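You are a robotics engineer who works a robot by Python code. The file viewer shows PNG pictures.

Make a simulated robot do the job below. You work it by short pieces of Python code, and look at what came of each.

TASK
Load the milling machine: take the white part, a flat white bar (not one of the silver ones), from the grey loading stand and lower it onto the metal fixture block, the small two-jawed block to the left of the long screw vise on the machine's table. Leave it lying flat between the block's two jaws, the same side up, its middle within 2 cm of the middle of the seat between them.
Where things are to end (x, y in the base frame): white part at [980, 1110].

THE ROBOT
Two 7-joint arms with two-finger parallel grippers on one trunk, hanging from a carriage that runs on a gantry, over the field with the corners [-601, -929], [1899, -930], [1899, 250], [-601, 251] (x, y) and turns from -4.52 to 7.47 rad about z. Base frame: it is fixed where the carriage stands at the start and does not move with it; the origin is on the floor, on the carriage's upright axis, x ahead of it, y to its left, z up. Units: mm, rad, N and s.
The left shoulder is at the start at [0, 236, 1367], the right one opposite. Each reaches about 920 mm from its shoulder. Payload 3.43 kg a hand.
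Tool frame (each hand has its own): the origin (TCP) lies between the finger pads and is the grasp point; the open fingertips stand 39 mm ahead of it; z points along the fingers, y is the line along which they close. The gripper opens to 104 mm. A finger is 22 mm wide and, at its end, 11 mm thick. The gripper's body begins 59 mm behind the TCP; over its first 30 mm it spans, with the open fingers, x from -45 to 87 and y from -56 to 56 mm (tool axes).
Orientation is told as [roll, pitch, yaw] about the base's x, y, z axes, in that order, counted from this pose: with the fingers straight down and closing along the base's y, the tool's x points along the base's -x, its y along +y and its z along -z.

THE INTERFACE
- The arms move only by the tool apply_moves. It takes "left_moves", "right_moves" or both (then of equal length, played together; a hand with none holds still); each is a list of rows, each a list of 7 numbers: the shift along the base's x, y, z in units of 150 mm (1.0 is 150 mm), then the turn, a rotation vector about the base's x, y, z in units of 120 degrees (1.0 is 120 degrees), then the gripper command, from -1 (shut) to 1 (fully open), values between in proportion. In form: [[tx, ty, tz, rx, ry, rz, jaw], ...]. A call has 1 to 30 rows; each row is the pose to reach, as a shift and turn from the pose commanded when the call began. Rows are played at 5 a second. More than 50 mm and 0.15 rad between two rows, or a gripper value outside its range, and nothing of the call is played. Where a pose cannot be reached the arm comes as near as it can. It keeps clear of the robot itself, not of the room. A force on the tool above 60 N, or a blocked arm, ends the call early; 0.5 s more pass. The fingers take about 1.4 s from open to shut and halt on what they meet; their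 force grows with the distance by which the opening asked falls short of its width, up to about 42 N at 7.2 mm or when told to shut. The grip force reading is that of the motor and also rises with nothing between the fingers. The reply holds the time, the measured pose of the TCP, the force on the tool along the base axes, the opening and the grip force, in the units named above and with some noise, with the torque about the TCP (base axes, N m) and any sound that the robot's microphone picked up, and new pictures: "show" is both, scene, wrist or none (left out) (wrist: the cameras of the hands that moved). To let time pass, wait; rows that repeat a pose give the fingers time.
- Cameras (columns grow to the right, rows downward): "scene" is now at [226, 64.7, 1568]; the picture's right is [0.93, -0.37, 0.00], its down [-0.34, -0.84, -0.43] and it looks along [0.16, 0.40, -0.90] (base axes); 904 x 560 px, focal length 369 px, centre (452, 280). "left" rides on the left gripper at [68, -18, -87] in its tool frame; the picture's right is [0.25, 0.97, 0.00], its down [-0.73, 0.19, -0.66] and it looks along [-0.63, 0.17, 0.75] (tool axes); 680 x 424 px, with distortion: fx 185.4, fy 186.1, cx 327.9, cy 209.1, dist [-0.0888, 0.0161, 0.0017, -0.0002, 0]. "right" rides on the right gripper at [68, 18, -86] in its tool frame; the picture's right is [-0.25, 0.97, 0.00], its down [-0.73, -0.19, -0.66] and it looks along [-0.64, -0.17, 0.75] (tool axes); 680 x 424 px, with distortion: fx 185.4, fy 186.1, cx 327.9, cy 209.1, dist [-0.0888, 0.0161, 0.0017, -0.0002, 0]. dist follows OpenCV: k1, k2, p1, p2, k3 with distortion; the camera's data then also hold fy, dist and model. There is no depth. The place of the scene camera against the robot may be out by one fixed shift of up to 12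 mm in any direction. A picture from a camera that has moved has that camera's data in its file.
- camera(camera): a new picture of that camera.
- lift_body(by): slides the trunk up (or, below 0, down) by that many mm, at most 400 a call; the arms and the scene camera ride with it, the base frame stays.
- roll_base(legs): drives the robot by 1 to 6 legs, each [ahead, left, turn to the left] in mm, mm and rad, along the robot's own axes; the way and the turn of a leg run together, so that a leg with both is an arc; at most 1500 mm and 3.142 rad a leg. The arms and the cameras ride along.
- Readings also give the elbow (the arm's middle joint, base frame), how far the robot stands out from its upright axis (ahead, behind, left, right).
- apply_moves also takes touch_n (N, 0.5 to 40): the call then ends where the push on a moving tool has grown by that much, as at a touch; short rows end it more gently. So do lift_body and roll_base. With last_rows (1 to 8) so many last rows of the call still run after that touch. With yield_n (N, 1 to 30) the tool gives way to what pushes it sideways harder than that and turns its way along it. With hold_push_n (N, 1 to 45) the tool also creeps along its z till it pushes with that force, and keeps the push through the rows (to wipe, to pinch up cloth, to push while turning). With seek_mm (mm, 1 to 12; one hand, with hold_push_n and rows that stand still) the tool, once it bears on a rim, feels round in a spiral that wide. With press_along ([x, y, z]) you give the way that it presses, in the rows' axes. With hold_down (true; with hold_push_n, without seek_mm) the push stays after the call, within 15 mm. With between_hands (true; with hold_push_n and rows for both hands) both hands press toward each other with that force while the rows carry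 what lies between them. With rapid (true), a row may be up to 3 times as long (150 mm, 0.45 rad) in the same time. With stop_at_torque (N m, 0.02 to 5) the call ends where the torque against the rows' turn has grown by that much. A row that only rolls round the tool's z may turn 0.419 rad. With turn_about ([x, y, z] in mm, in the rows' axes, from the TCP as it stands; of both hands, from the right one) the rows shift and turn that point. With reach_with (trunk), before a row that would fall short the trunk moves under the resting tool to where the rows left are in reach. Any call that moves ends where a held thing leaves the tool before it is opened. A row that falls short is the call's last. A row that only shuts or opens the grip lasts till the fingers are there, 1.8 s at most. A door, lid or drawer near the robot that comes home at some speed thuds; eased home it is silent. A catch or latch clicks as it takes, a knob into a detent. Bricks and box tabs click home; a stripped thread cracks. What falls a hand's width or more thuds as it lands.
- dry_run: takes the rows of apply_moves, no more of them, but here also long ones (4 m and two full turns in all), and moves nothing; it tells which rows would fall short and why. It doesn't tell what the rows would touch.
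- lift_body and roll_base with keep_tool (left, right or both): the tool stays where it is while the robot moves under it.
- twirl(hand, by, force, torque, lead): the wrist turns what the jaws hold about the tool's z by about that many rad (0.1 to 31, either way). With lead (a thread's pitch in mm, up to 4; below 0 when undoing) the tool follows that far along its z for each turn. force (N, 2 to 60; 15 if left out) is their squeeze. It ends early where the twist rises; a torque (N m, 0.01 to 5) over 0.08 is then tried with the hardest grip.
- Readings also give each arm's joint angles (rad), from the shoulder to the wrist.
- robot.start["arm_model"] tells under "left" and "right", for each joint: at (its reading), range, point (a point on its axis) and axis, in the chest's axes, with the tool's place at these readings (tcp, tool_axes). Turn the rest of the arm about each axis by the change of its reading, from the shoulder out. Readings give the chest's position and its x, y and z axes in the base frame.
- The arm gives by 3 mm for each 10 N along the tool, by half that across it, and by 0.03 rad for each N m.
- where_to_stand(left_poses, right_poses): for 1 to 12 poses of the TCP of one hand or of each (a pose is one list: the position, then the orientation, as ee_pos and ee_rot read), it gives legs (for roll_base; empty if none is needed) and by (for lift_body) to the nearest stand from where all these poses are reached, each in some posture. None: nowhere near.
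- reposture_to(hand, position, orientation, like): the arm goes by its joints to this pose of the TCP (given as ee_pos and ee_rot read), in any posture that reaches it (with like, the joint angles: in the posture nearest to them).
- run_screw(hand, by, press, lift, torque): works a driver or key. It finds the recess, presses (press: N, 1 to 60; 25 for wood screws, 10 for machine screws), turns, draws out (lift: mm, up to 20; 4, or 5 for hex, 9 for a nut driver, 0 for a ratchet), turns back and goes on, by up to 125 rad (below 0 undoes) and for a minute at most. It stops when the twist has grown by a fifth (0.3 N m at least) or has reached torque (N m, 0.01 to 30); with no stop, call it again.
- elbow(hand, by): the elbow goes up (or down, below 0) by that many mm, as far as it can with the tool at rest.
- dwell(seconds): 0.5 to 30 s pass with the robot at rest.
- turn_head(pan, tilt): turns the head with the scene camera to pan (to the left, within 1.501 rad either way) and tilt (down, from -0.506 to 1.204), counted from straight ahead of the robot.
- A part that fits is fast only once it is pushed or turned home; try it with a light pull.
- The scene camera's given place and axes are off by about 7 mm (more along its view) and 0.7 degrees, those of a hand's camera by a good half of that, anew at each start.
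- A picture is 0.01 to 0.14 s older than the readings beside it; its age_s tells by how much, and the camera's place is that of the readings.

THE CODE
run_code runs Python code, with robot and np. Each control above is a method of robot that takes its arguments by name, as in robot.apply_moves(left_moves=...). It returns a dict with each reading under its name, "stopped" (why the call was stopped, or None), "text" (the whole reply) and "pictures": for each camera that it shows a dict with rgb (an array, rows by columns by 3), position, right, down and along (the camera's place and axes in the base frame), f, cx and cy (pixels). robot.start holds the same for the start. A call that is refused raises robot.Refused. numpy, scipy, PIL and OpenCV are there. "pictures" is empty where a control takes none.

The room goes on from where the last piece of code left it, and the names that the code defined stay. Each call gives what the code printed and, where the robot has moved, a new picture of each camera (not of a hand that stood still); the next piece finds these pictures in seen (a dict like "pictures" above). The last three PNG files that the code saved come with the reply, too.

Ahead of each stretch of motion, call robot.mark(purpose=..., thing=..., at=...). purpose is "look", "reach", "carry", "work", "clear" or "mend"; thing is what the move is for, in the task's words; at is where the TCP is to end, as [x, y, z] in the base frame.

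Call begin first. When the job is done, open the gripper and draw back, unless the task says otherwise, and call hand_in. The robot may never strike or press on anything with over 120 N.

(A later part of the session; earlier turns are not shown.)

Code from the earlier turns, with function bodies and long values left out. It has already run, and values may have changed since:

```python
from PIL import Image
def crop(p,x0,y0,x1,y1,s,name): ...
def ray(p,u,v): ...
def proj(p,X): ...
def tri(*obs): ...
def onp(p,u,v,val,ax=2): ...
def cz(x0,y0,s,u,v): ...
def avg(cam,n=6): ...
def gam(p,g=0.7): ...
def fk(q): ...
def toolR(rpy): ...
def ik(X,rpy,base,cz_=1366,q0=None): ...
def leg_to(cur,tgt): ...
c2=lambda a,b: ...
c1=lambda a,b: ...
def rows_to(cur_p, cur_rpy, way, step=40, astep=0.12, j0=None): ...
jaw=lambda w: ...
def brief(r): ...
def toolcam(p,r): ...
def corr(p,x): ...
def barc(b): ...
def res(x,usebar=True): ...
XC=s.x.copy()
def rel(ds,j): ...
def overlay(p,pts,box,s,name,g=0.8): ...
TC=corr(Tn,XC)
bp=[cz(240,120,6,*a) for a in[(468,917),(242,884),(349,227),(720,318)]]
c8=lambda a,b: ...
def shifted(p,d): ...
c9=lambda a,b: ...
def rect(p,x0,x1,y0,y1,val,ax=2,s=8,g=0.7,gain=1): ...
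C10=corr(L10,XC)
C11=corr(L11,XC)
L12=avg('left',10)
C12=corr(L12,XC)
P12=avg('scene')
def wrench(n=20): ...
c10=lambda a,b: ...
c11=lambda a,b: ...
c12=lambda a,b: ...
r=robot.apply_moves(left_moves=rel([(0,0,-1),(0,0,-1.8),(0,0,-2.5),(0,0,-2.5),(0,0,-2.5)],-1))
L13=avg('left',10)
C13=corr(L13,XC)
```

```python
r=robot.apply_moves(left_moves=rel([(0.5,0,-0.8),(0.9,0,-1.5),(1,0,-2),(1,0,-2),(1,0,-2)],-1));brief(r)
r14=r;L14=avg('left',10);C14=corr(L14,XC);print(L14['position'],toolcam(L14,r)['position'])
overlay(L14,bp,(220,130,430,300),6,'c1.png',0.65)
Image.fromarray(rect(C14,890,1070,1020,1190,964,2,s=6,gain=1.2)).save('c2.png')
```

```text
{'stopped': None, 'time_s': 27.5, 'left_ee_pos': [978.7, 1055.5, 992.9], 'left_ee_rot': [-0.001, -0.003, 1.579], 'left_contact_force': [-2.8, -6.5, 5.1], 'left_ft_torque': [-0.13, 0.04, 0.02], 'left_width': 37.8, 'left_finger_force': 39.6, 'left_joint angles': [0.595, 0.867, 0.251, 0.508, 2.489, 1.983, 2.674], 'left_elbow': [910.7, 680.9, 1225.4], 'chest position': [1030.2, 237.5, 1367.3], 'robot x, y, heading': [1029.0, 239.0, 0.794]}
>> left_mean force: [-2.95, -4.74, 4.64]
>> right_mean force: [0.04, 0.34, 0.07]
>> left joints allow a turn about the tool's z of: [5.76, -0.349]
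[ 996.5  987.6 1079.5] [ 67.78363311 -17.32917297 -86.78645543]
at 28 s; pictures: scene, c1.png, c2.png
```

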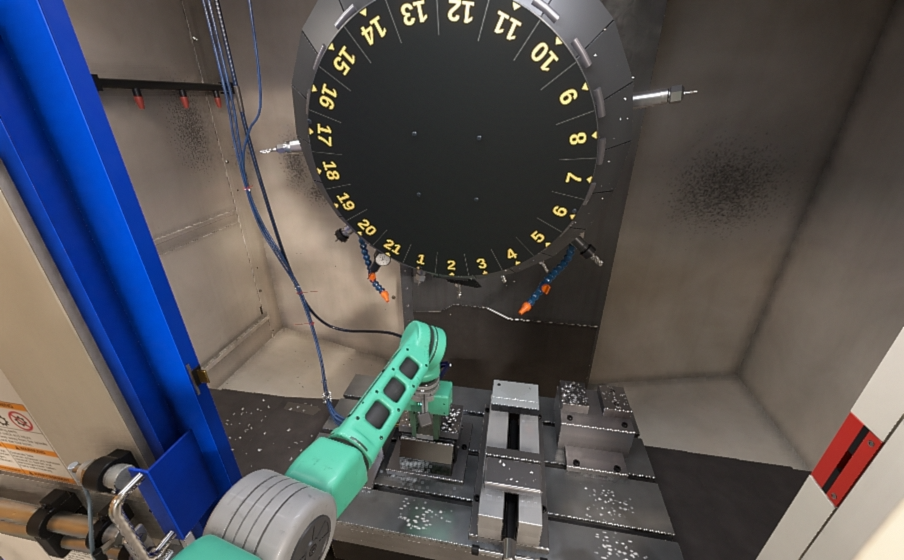

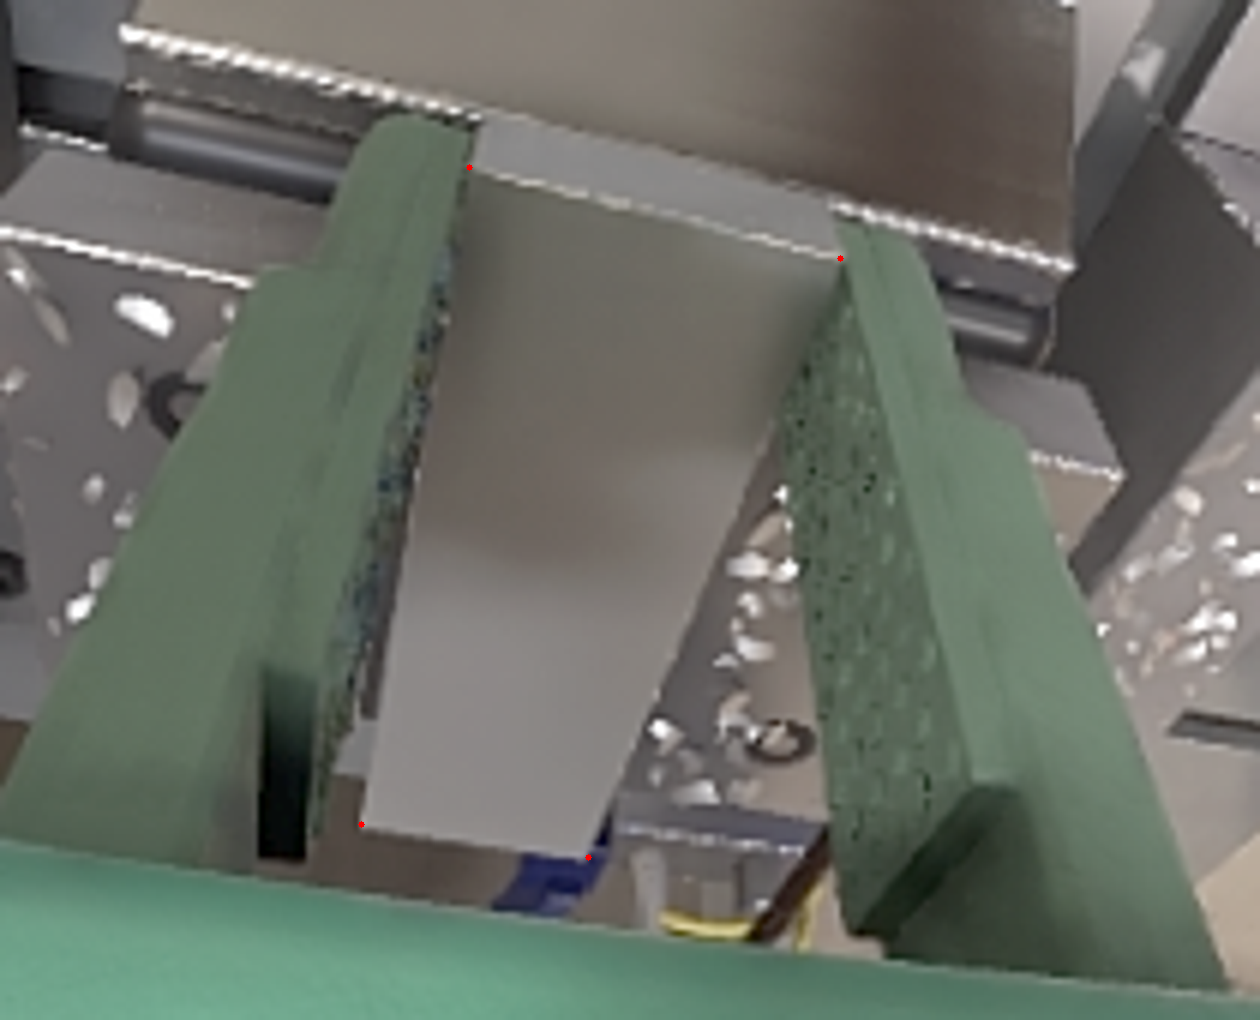

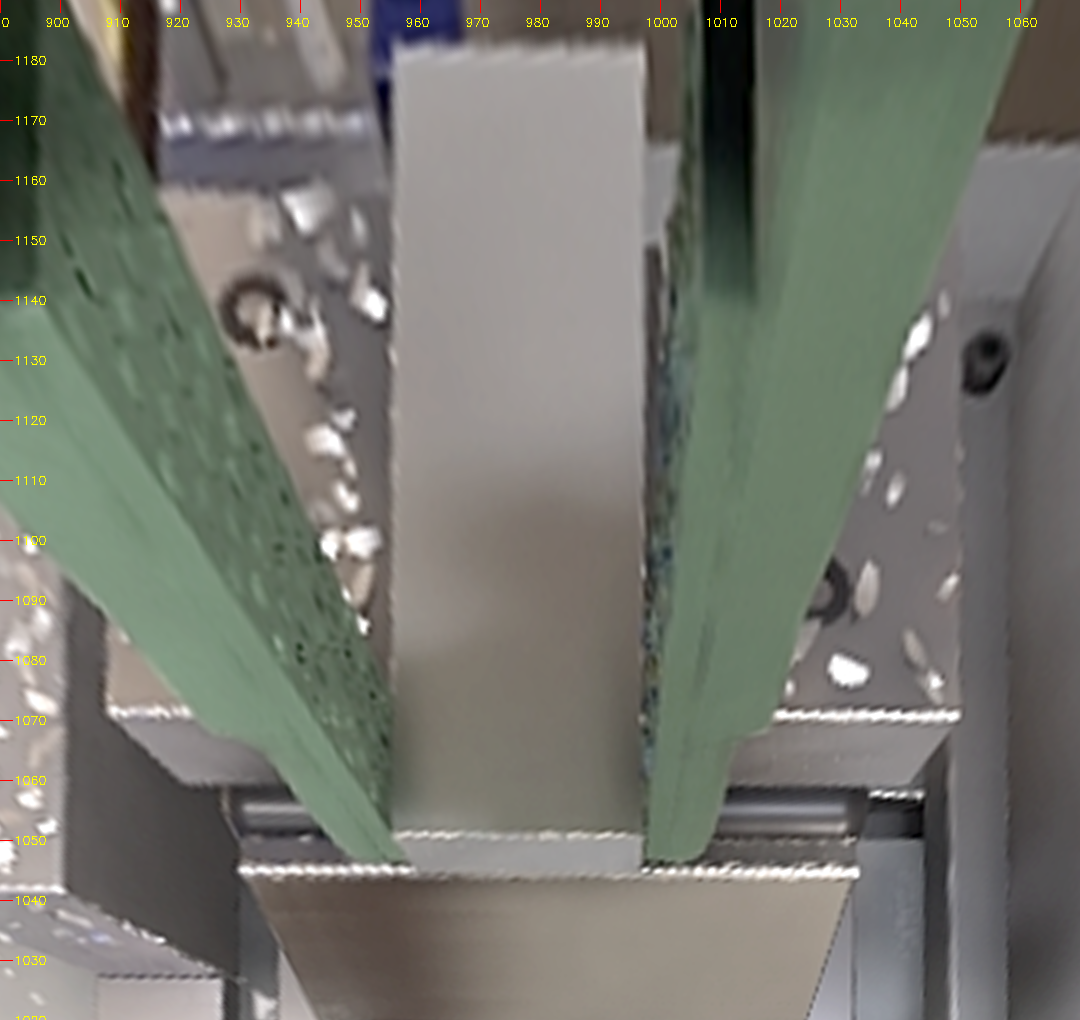

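```python
robot.mark(purpose='clear',thing='white part',at=[980,800,1045])
r=robot.apply_moves(left_moves=rel([(-0.5,0,1.2)]*3,jaw(56)));brief(r)
r15=r;L15=avg('left',10);C15=corr(L15,XC)
overlay(L15,bp,(220,130,430,300),6,'c1.png',0.65)
Image.fromarray(rect(C15,890,1070,1020,1190,964,2,s=6,gain=1.2)).save('c2.png')
```

```text
{'stopped': None, 'time_s': 28.6, 'left_ee_pos': [969.4, 1055.9, 996.4], 'left_ee_rot': [0.008, -0.003, 1.587], 'left_contact_force': [-15.4, -7.4, 8.7], 'left_ft_torque': [-0.07, 0.15, 0.09], 'left_width': 54.2, 'left_finger_force': 0.1, 'left_joint angles': [0.602, 0.859, 0.26, 0.511, 2.477, 1.995, 2.67], 'left_elbow': [910.3, 684.7, 1224.3], 'chest position': [1028.9, 237.4, 1366.5], 'robot x, y, heading': [1028.8, 239.1, 0.796]}
>> left_mean force: [-9.08, -6.38, 7.36]
>> right_mean force: [-0.1, 0.19, 0.03]
>> left joints allow a turn about the tool's z of: [5.76, -0.349]
at 29 s; pictures: scene, left, c1.png, c2.png
```

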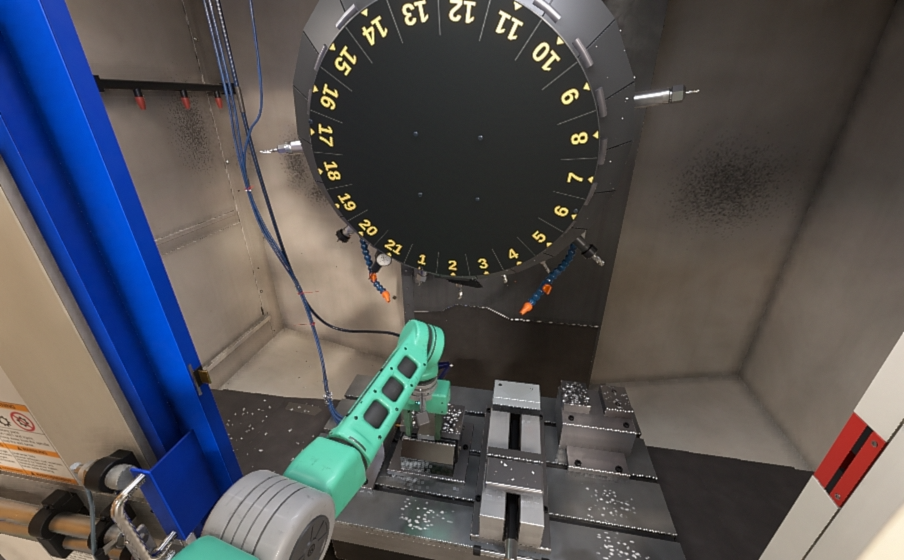

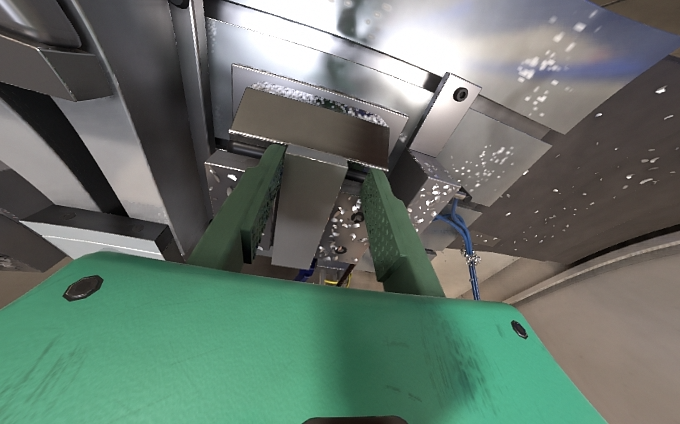

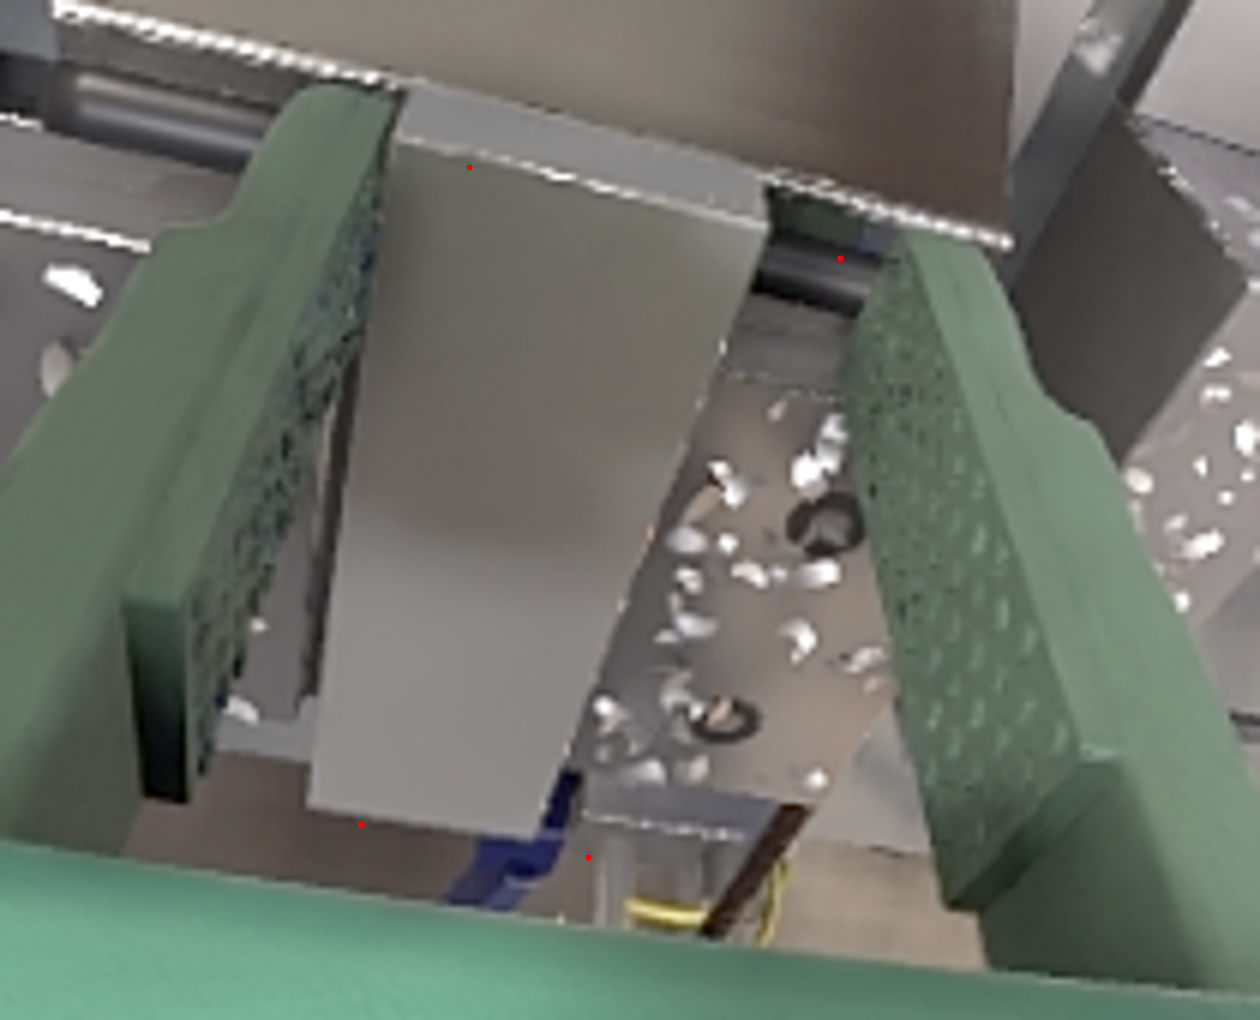

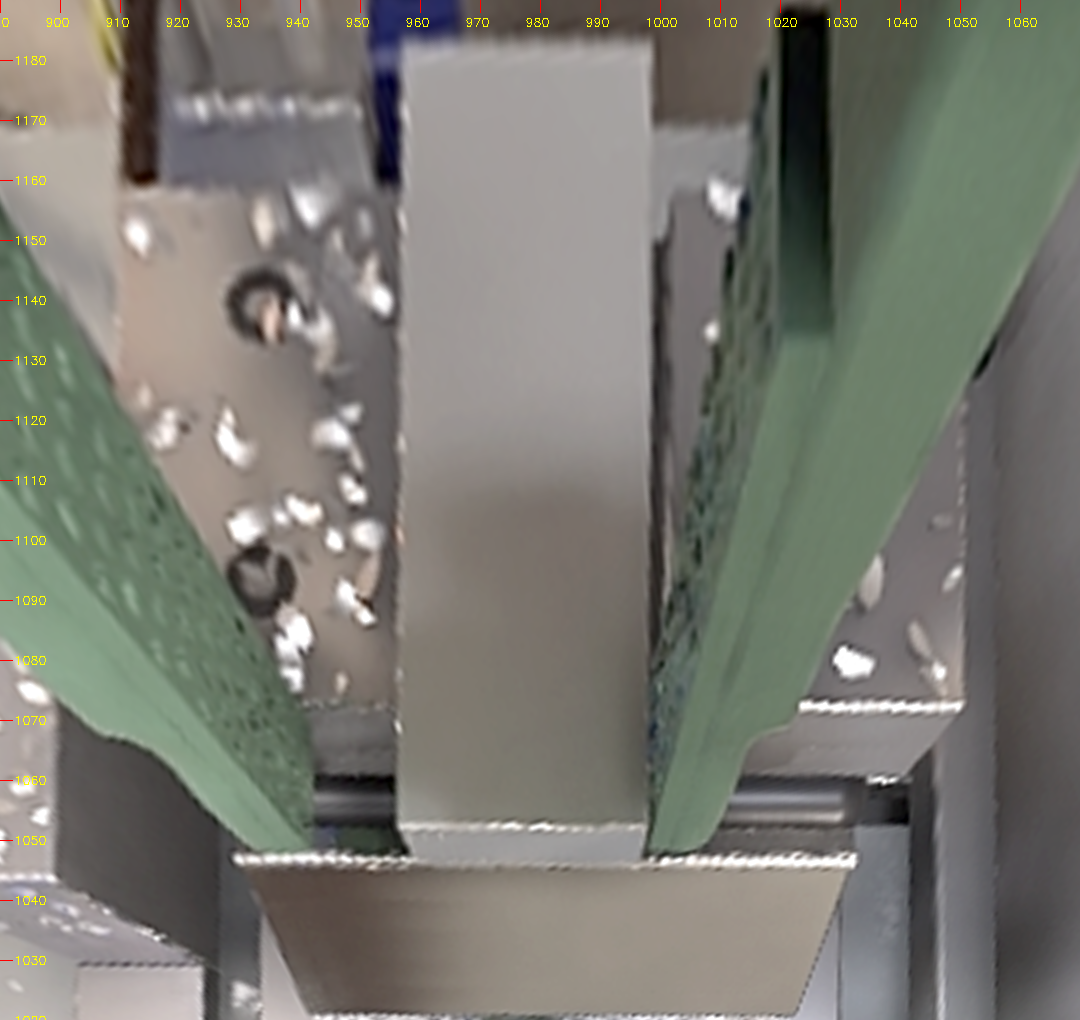

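```python
r=robot.apply_moves(left_moves=rel([(-3.5,-0.5,0.5),(-4,-3,2.5),(-3,-8,7),(-1,-18,16),(0,-30,26)],jaw(56)));brief(r)
r16=r;L16=avg('left',10);C16=corr(L16,XC)
overlay(L16,[],(220,130,430,300),6,'c1.png',0.65)
Image.fromarray(rect(C16,890,1070,1020,1190,964,2,s=6,gain=1.2)).save('c2.png')
P16=avg('scene');crop(gam(P16),378,371,478,471,10,'c3.png')
```

```text
{'stopped': None, 'time_s': 30.1, 'left_ee_pos': [979.5, 1024.7, 1016.7], 'left_ee_rot': [-0.001, -0.007, 1.578], 'left_contact_force': [-0.1, 0.0, -0.5], 'left_ft_torque': [-0.02, 0.0, 0.01], 'left_width': 56.5, 'left_finger_force': 0.0, 'left_joint angles': [0.586, 0.62, 0.475, 0.675, 2.363, 2.203, 2.559], 'left_elbow': [906.9, 650.7, 1192.7], 'chest position': [1029.8, 237.8, 1366.4], 'robot x, y, heading': [1029.0, 239.1, 0.794]}
>> left joints allow a turn about the tool's z of: [5.585, -0.349]
at 30 s; pictures: scene, left, c1.png, c2.png, c3.png
```

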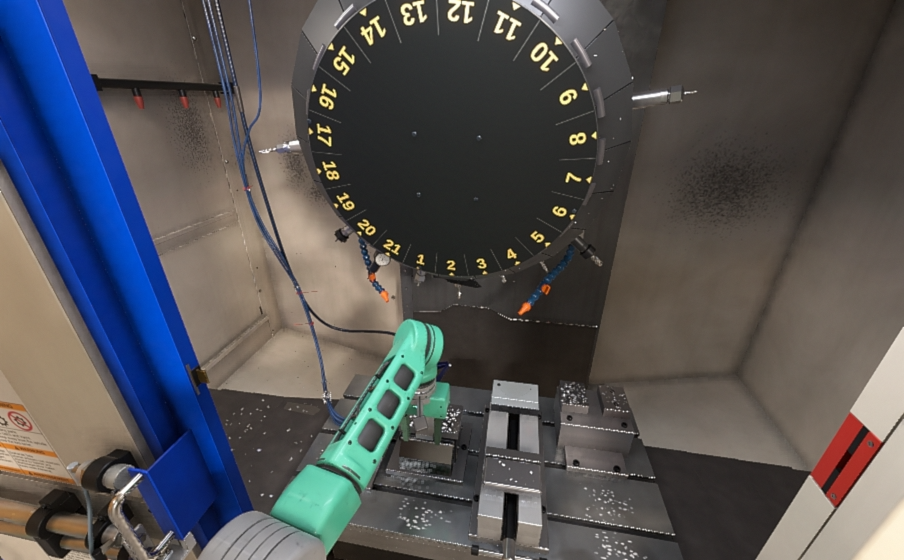

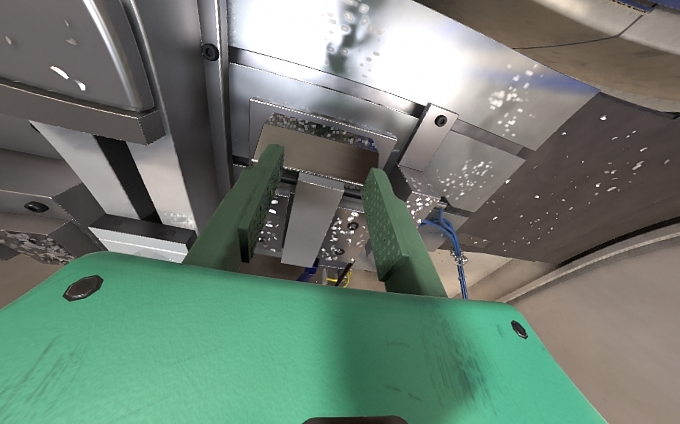

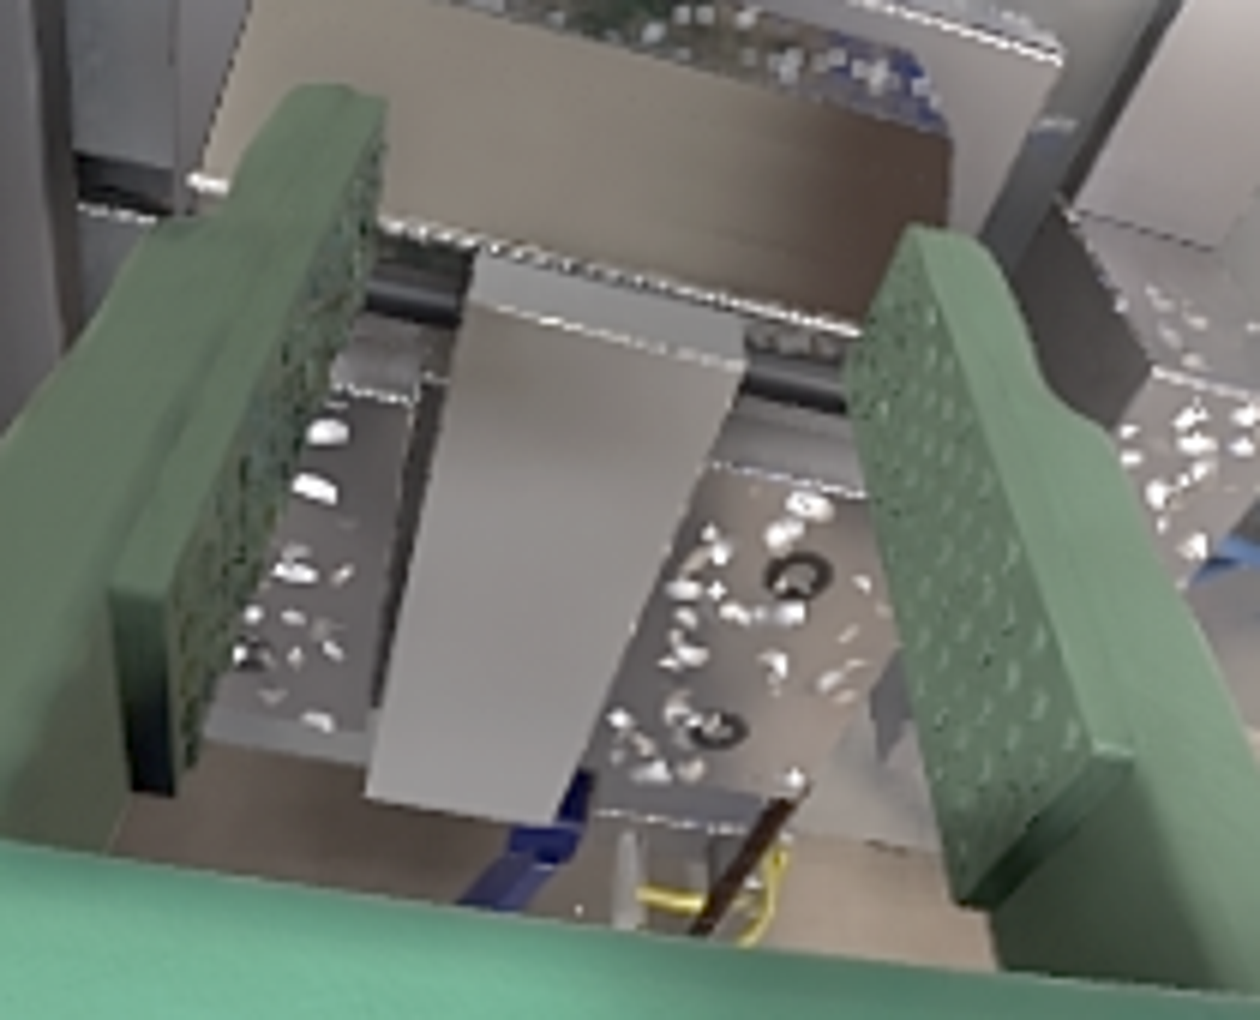

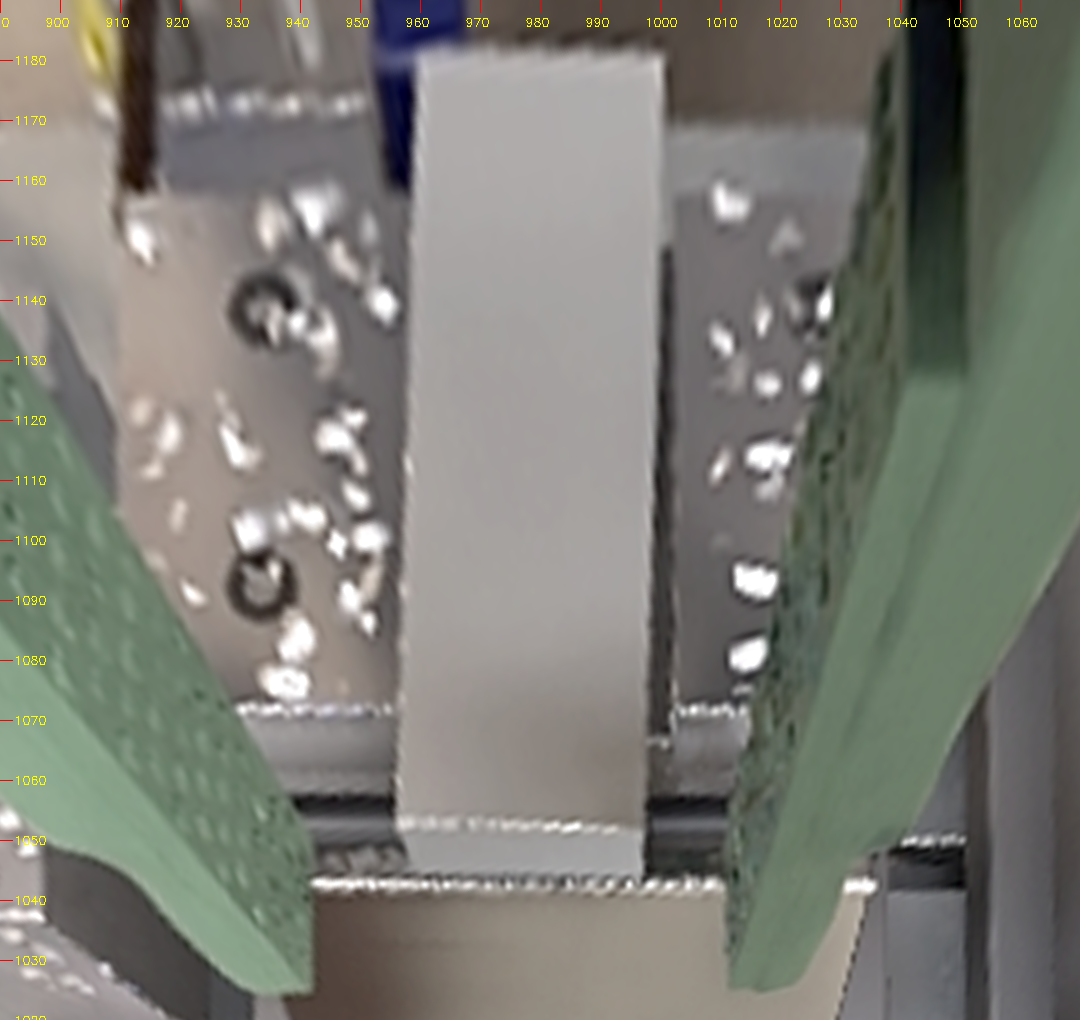

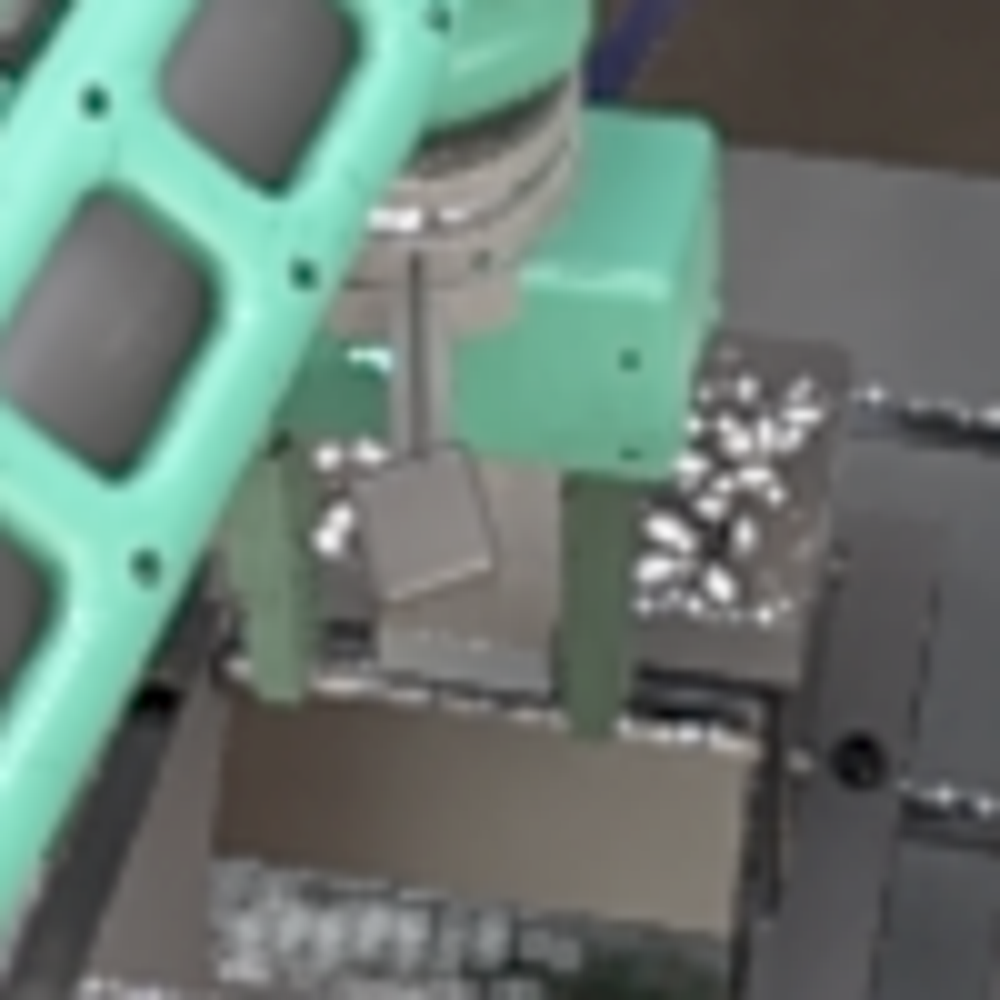

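```python
robot.mark(purpose='clear',thing='white part',at=[980,700,1040])
r=robot.apply_moves(left_moves=rel([(0,-20,1),(0,-50,2),(0,-80,3),(0,-105,4),(0,-115,4)],1));brief(r)
r17=r;L17=avg('left',10);C17=corr(L17,XC)
overlay(L17,[],(250,225,370,300),11,'c1.png',0.65)
Image.fromarray(rect(C17,890,1070,1020,1200,964,2,s=6,gain=1.2)).save('c2.png')
P17=avg('scene');crop(gam(P17),378,371,478,471,10,'c3.png')
```

```text
{'stopped': None, 'time_s': 31.8, 'left_ee_pos': [979.3, 910.4, 1022.1], 'left_ee_rot': [-0.001, -0.006, 1.58], 'left_contact_force': [0.0, 0.7, -1.1], 'left_ft_torque': [-0.01, 0.0, 0.01], 'left_width': 103.6, 'left_finger_force': 0.1, 'left_joint angles': [0.546, 0.042, 0.848, 1.056, 2.129, 2.534, 2.368], 'left_elbow': [893.7, 557.6, 1134.2], 'chest position': [1029.9, 237.8, 1366.5], 'robot x, y, heading': [1029.0, 239.1, 0.794]}
>> left joints allow a turn about the tool's z of: [5.585, -0.698]
at 32 s; pictures: scene, left, c1.png, c2.png, c3.png
```

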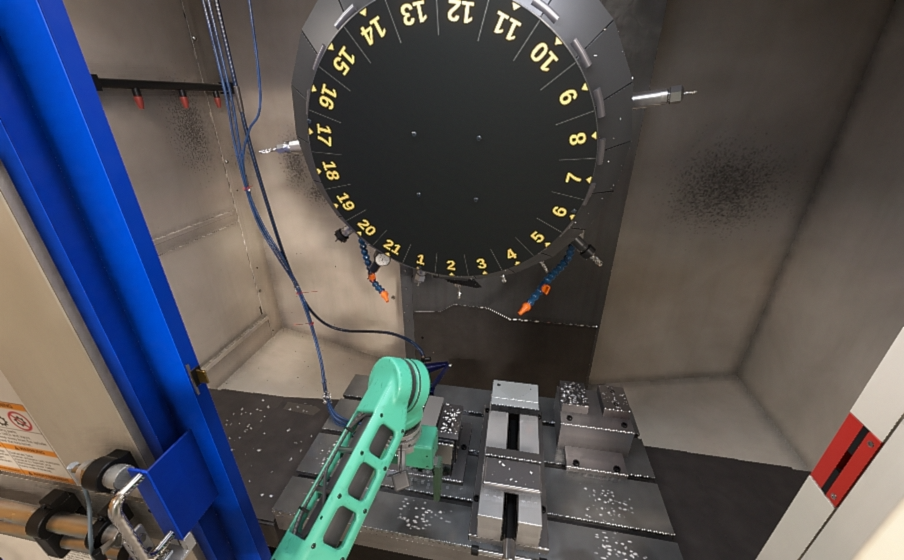

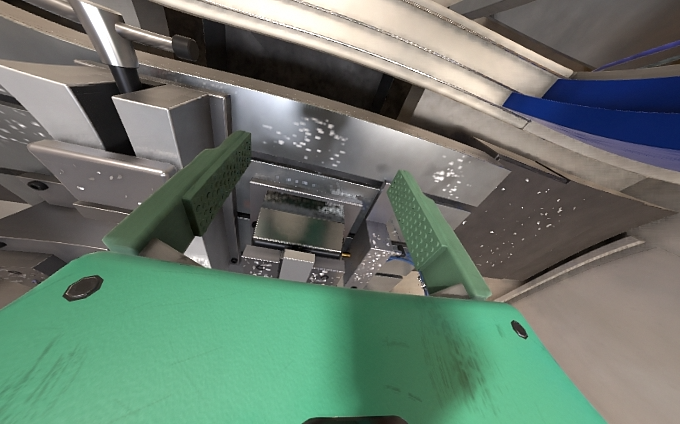

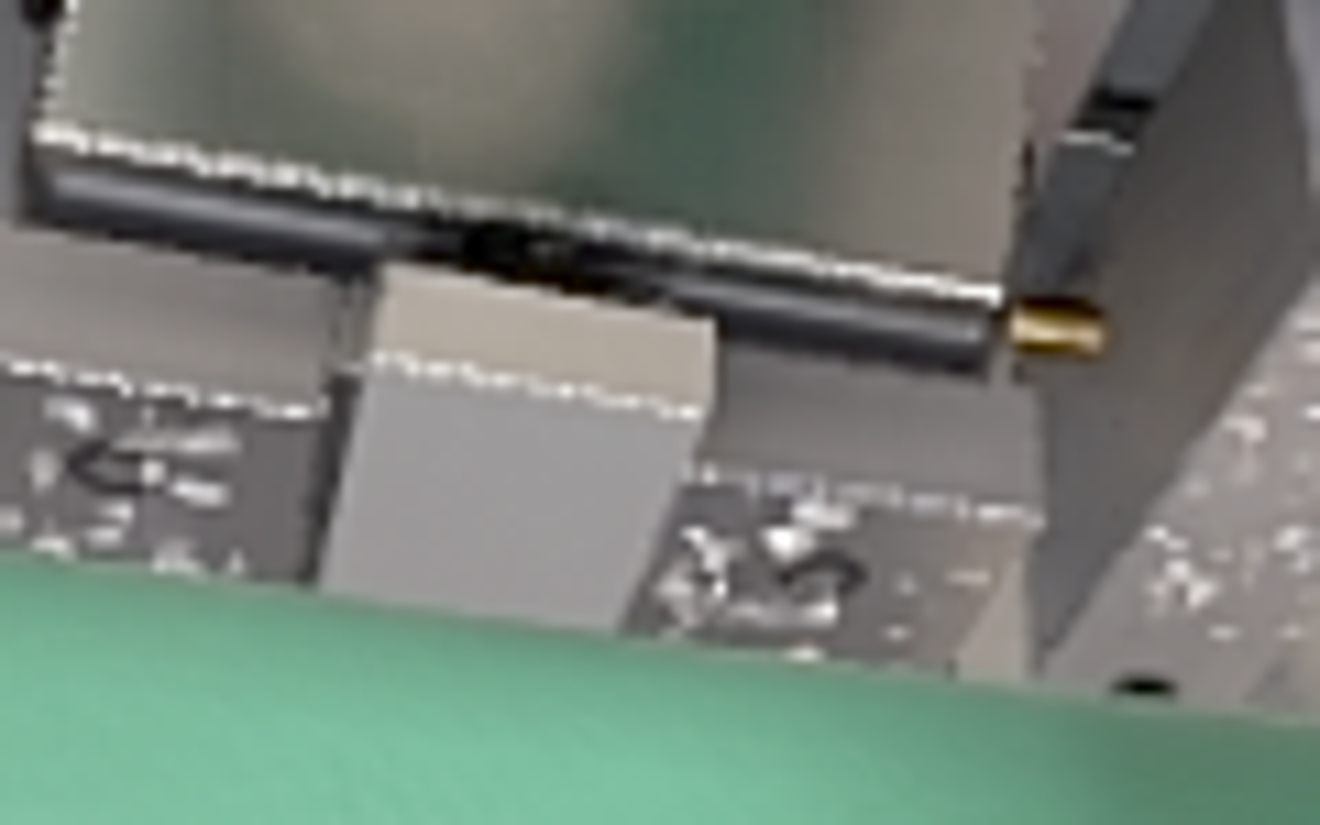

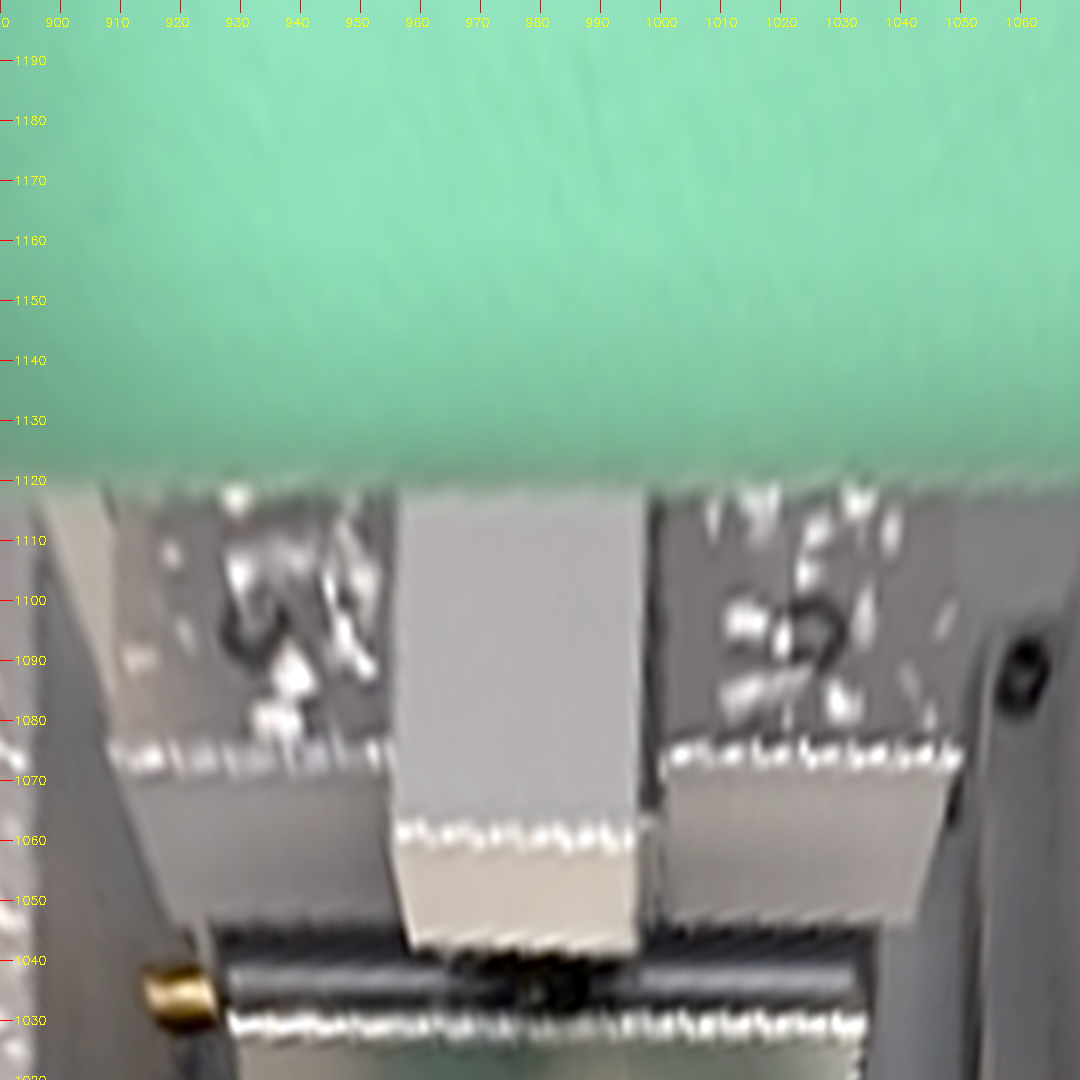

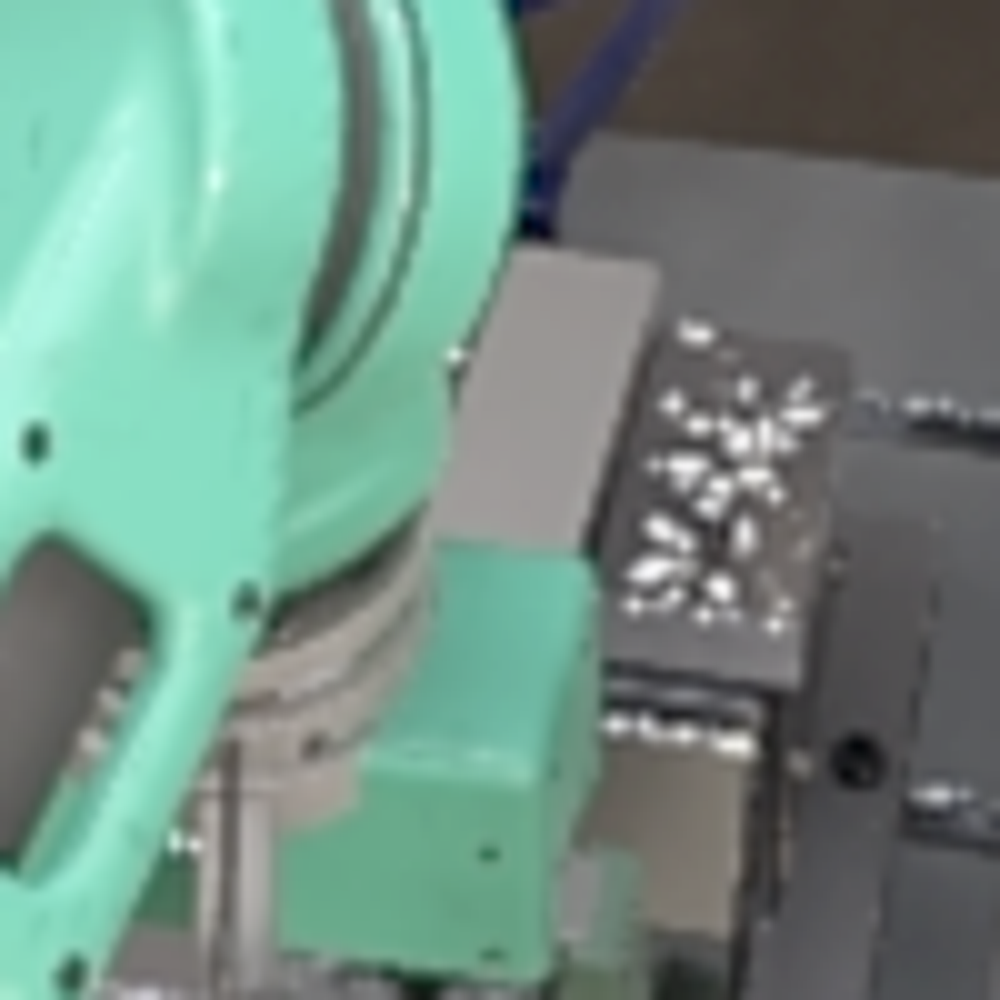

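```python
def fromrect(C,x,y): return (C,*proj(C,[x,y,964]))
def t2(a,b): return tri(fromrect(C16,*a),fromrect(C17,*b))
print('jaw top R',t2((1002.6,1071.5),(1000.5,1074)),'jaw top L',t2((945,1071.7),(944,1074)))
print('ledge R',t2((1002.2,1066.2),(1000,1063.2)))
print('bar top L',t2((956,1053),(955.3,1061.8)),'R',t2((997.3,1052),(996.2,1060.5)))
print('bar bot L',t2((958.8,1044.4),(958.3,1042.2)),'R',t2((997,1043.4),(996.2,1041)))
zt=t2((997.3,1052),(996.2,1060.5))[0][2];zj=t2((1002.6,1071.5),(1000.5,1074))[0][2]
cs=np.array([onp(*fromrect(C16,*a),zt) for a in[(956,1053),(997.3,1052),(1000.6,1180.5),(959.5,1182.3)]]);print(cs,cs.mean(0))
js=np.array([onp(*fromrect(C16,*a),zj) for a in[(1002.6,1071.5),(1002.6,1157.5)]]);print(js,js.mean(0))
```

```text
jaw top R (array([1001.3, 1068.8,  967.3]), [1.0, 1.0]) jaw top L (array([ 945.3, 1070. ,  966.2]), [0.5, 0.5])
ledge R (array([1001.3, 1068.9,  960.4]), [1.1, 1.1])
bar top L (array([ 958.3, 1046.6,  973.8]), [0.4, 0.4]) R (array([ 996.4, 1045.5,  973.8]), [0.5, 0.5])
bar bot L (array([ 957.8, 1046.2,  961. ]), [0.2, 0.2]) R (array([ 996.7, 1045.2,  960.9]), [0.4, 0.4])
[[ 958.7 1046.5  973.8]
 [ 997.  1045.5  973.8]
 [1000.  1164.6  973.8]
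 [ 962.  1166.3  973.8]] [ 979.425 1105.725  973.8  ]
[[1002.4 1068.8  967.3]
 [1002.4 1152.7  967.3]] [1002.4  1110.75  967.3 ]
at 32 s; pictures: none, as the robot has not moved
```

```python
rows=rel([(0,-20,1),(2,-55,4),(5,-95,8),(8,-135,12),(11,-175,16),(13,-205,19),(14,-220,20)],1)
t=robot.dry_run(left_moves=rows)['text'];print(t)
if 'every row' in t:
    r=robot.apply_moves(left_moves=rows);brief(r)
    P18=avg('scene');crop(gam(P18),378,371,478,471,10,'c3.png')
```

```text
every row is in reach
{'stopped': None, 'time_s': 33.5, 'left_ee_pos': [993.4, 689.9, 1042.8], 'left_ee_rot': [-0.001, -0.007, 1.578], 'left_contact_force': [0.9, -0.1, 0.1], 'left_ft_torque': [0.0, 0.02, 0.0], 'left_width': 103.6, 'left_finger_force': 0.1, 'left_joint angles': [0.34, -0.829, 1.133, 1.754, 1.871, 2.831, 2.314], 'left_elbow': [845.8, 372.1, 1113.5], 'chest position': [1029.9, 237.7, 1366.4], 'robot x, y, heading': [1029.0, 239.1, 0.794]}
>> left joints allow a turn about the tool's z of: [5.585, -0.698]
at 34 s; pictures: scene, left, c3.png
```

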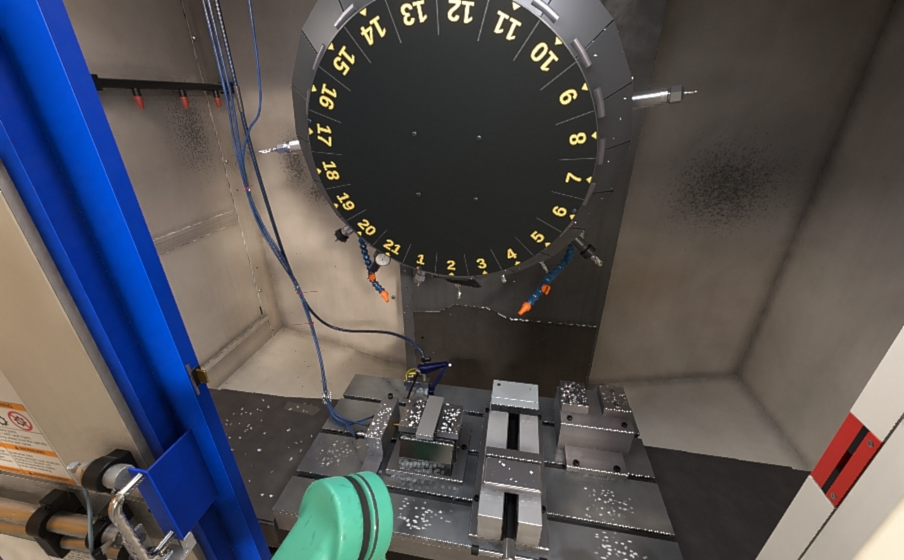

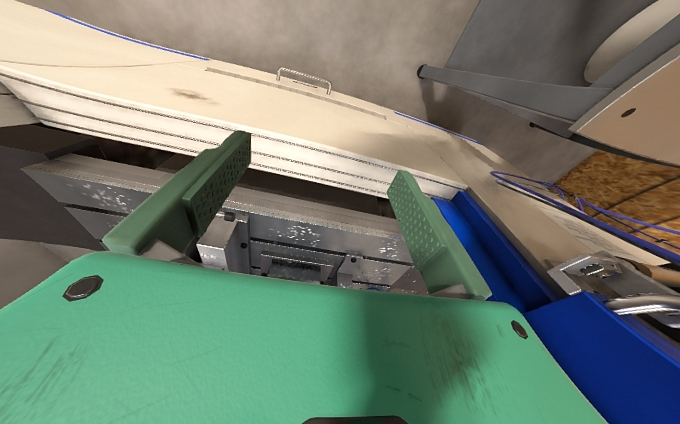

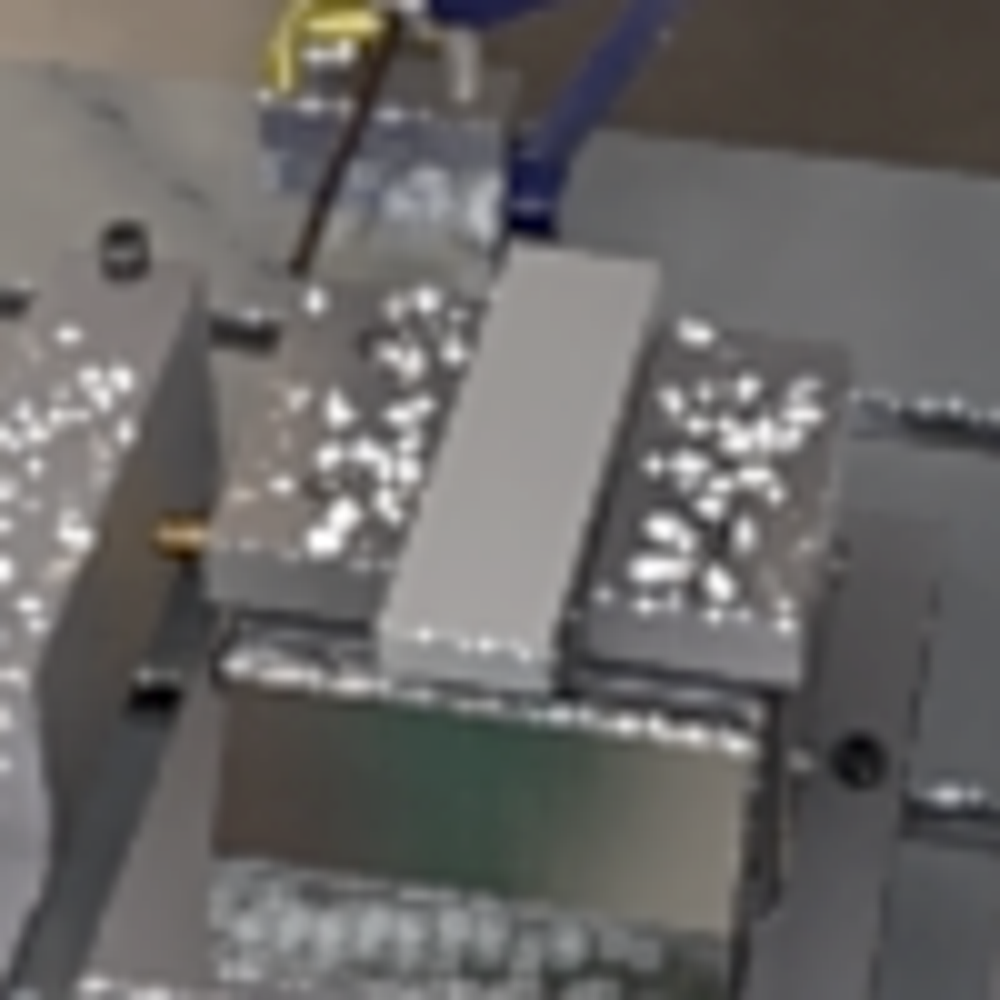

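Request:
hand_in()

```text
Handed in.
```

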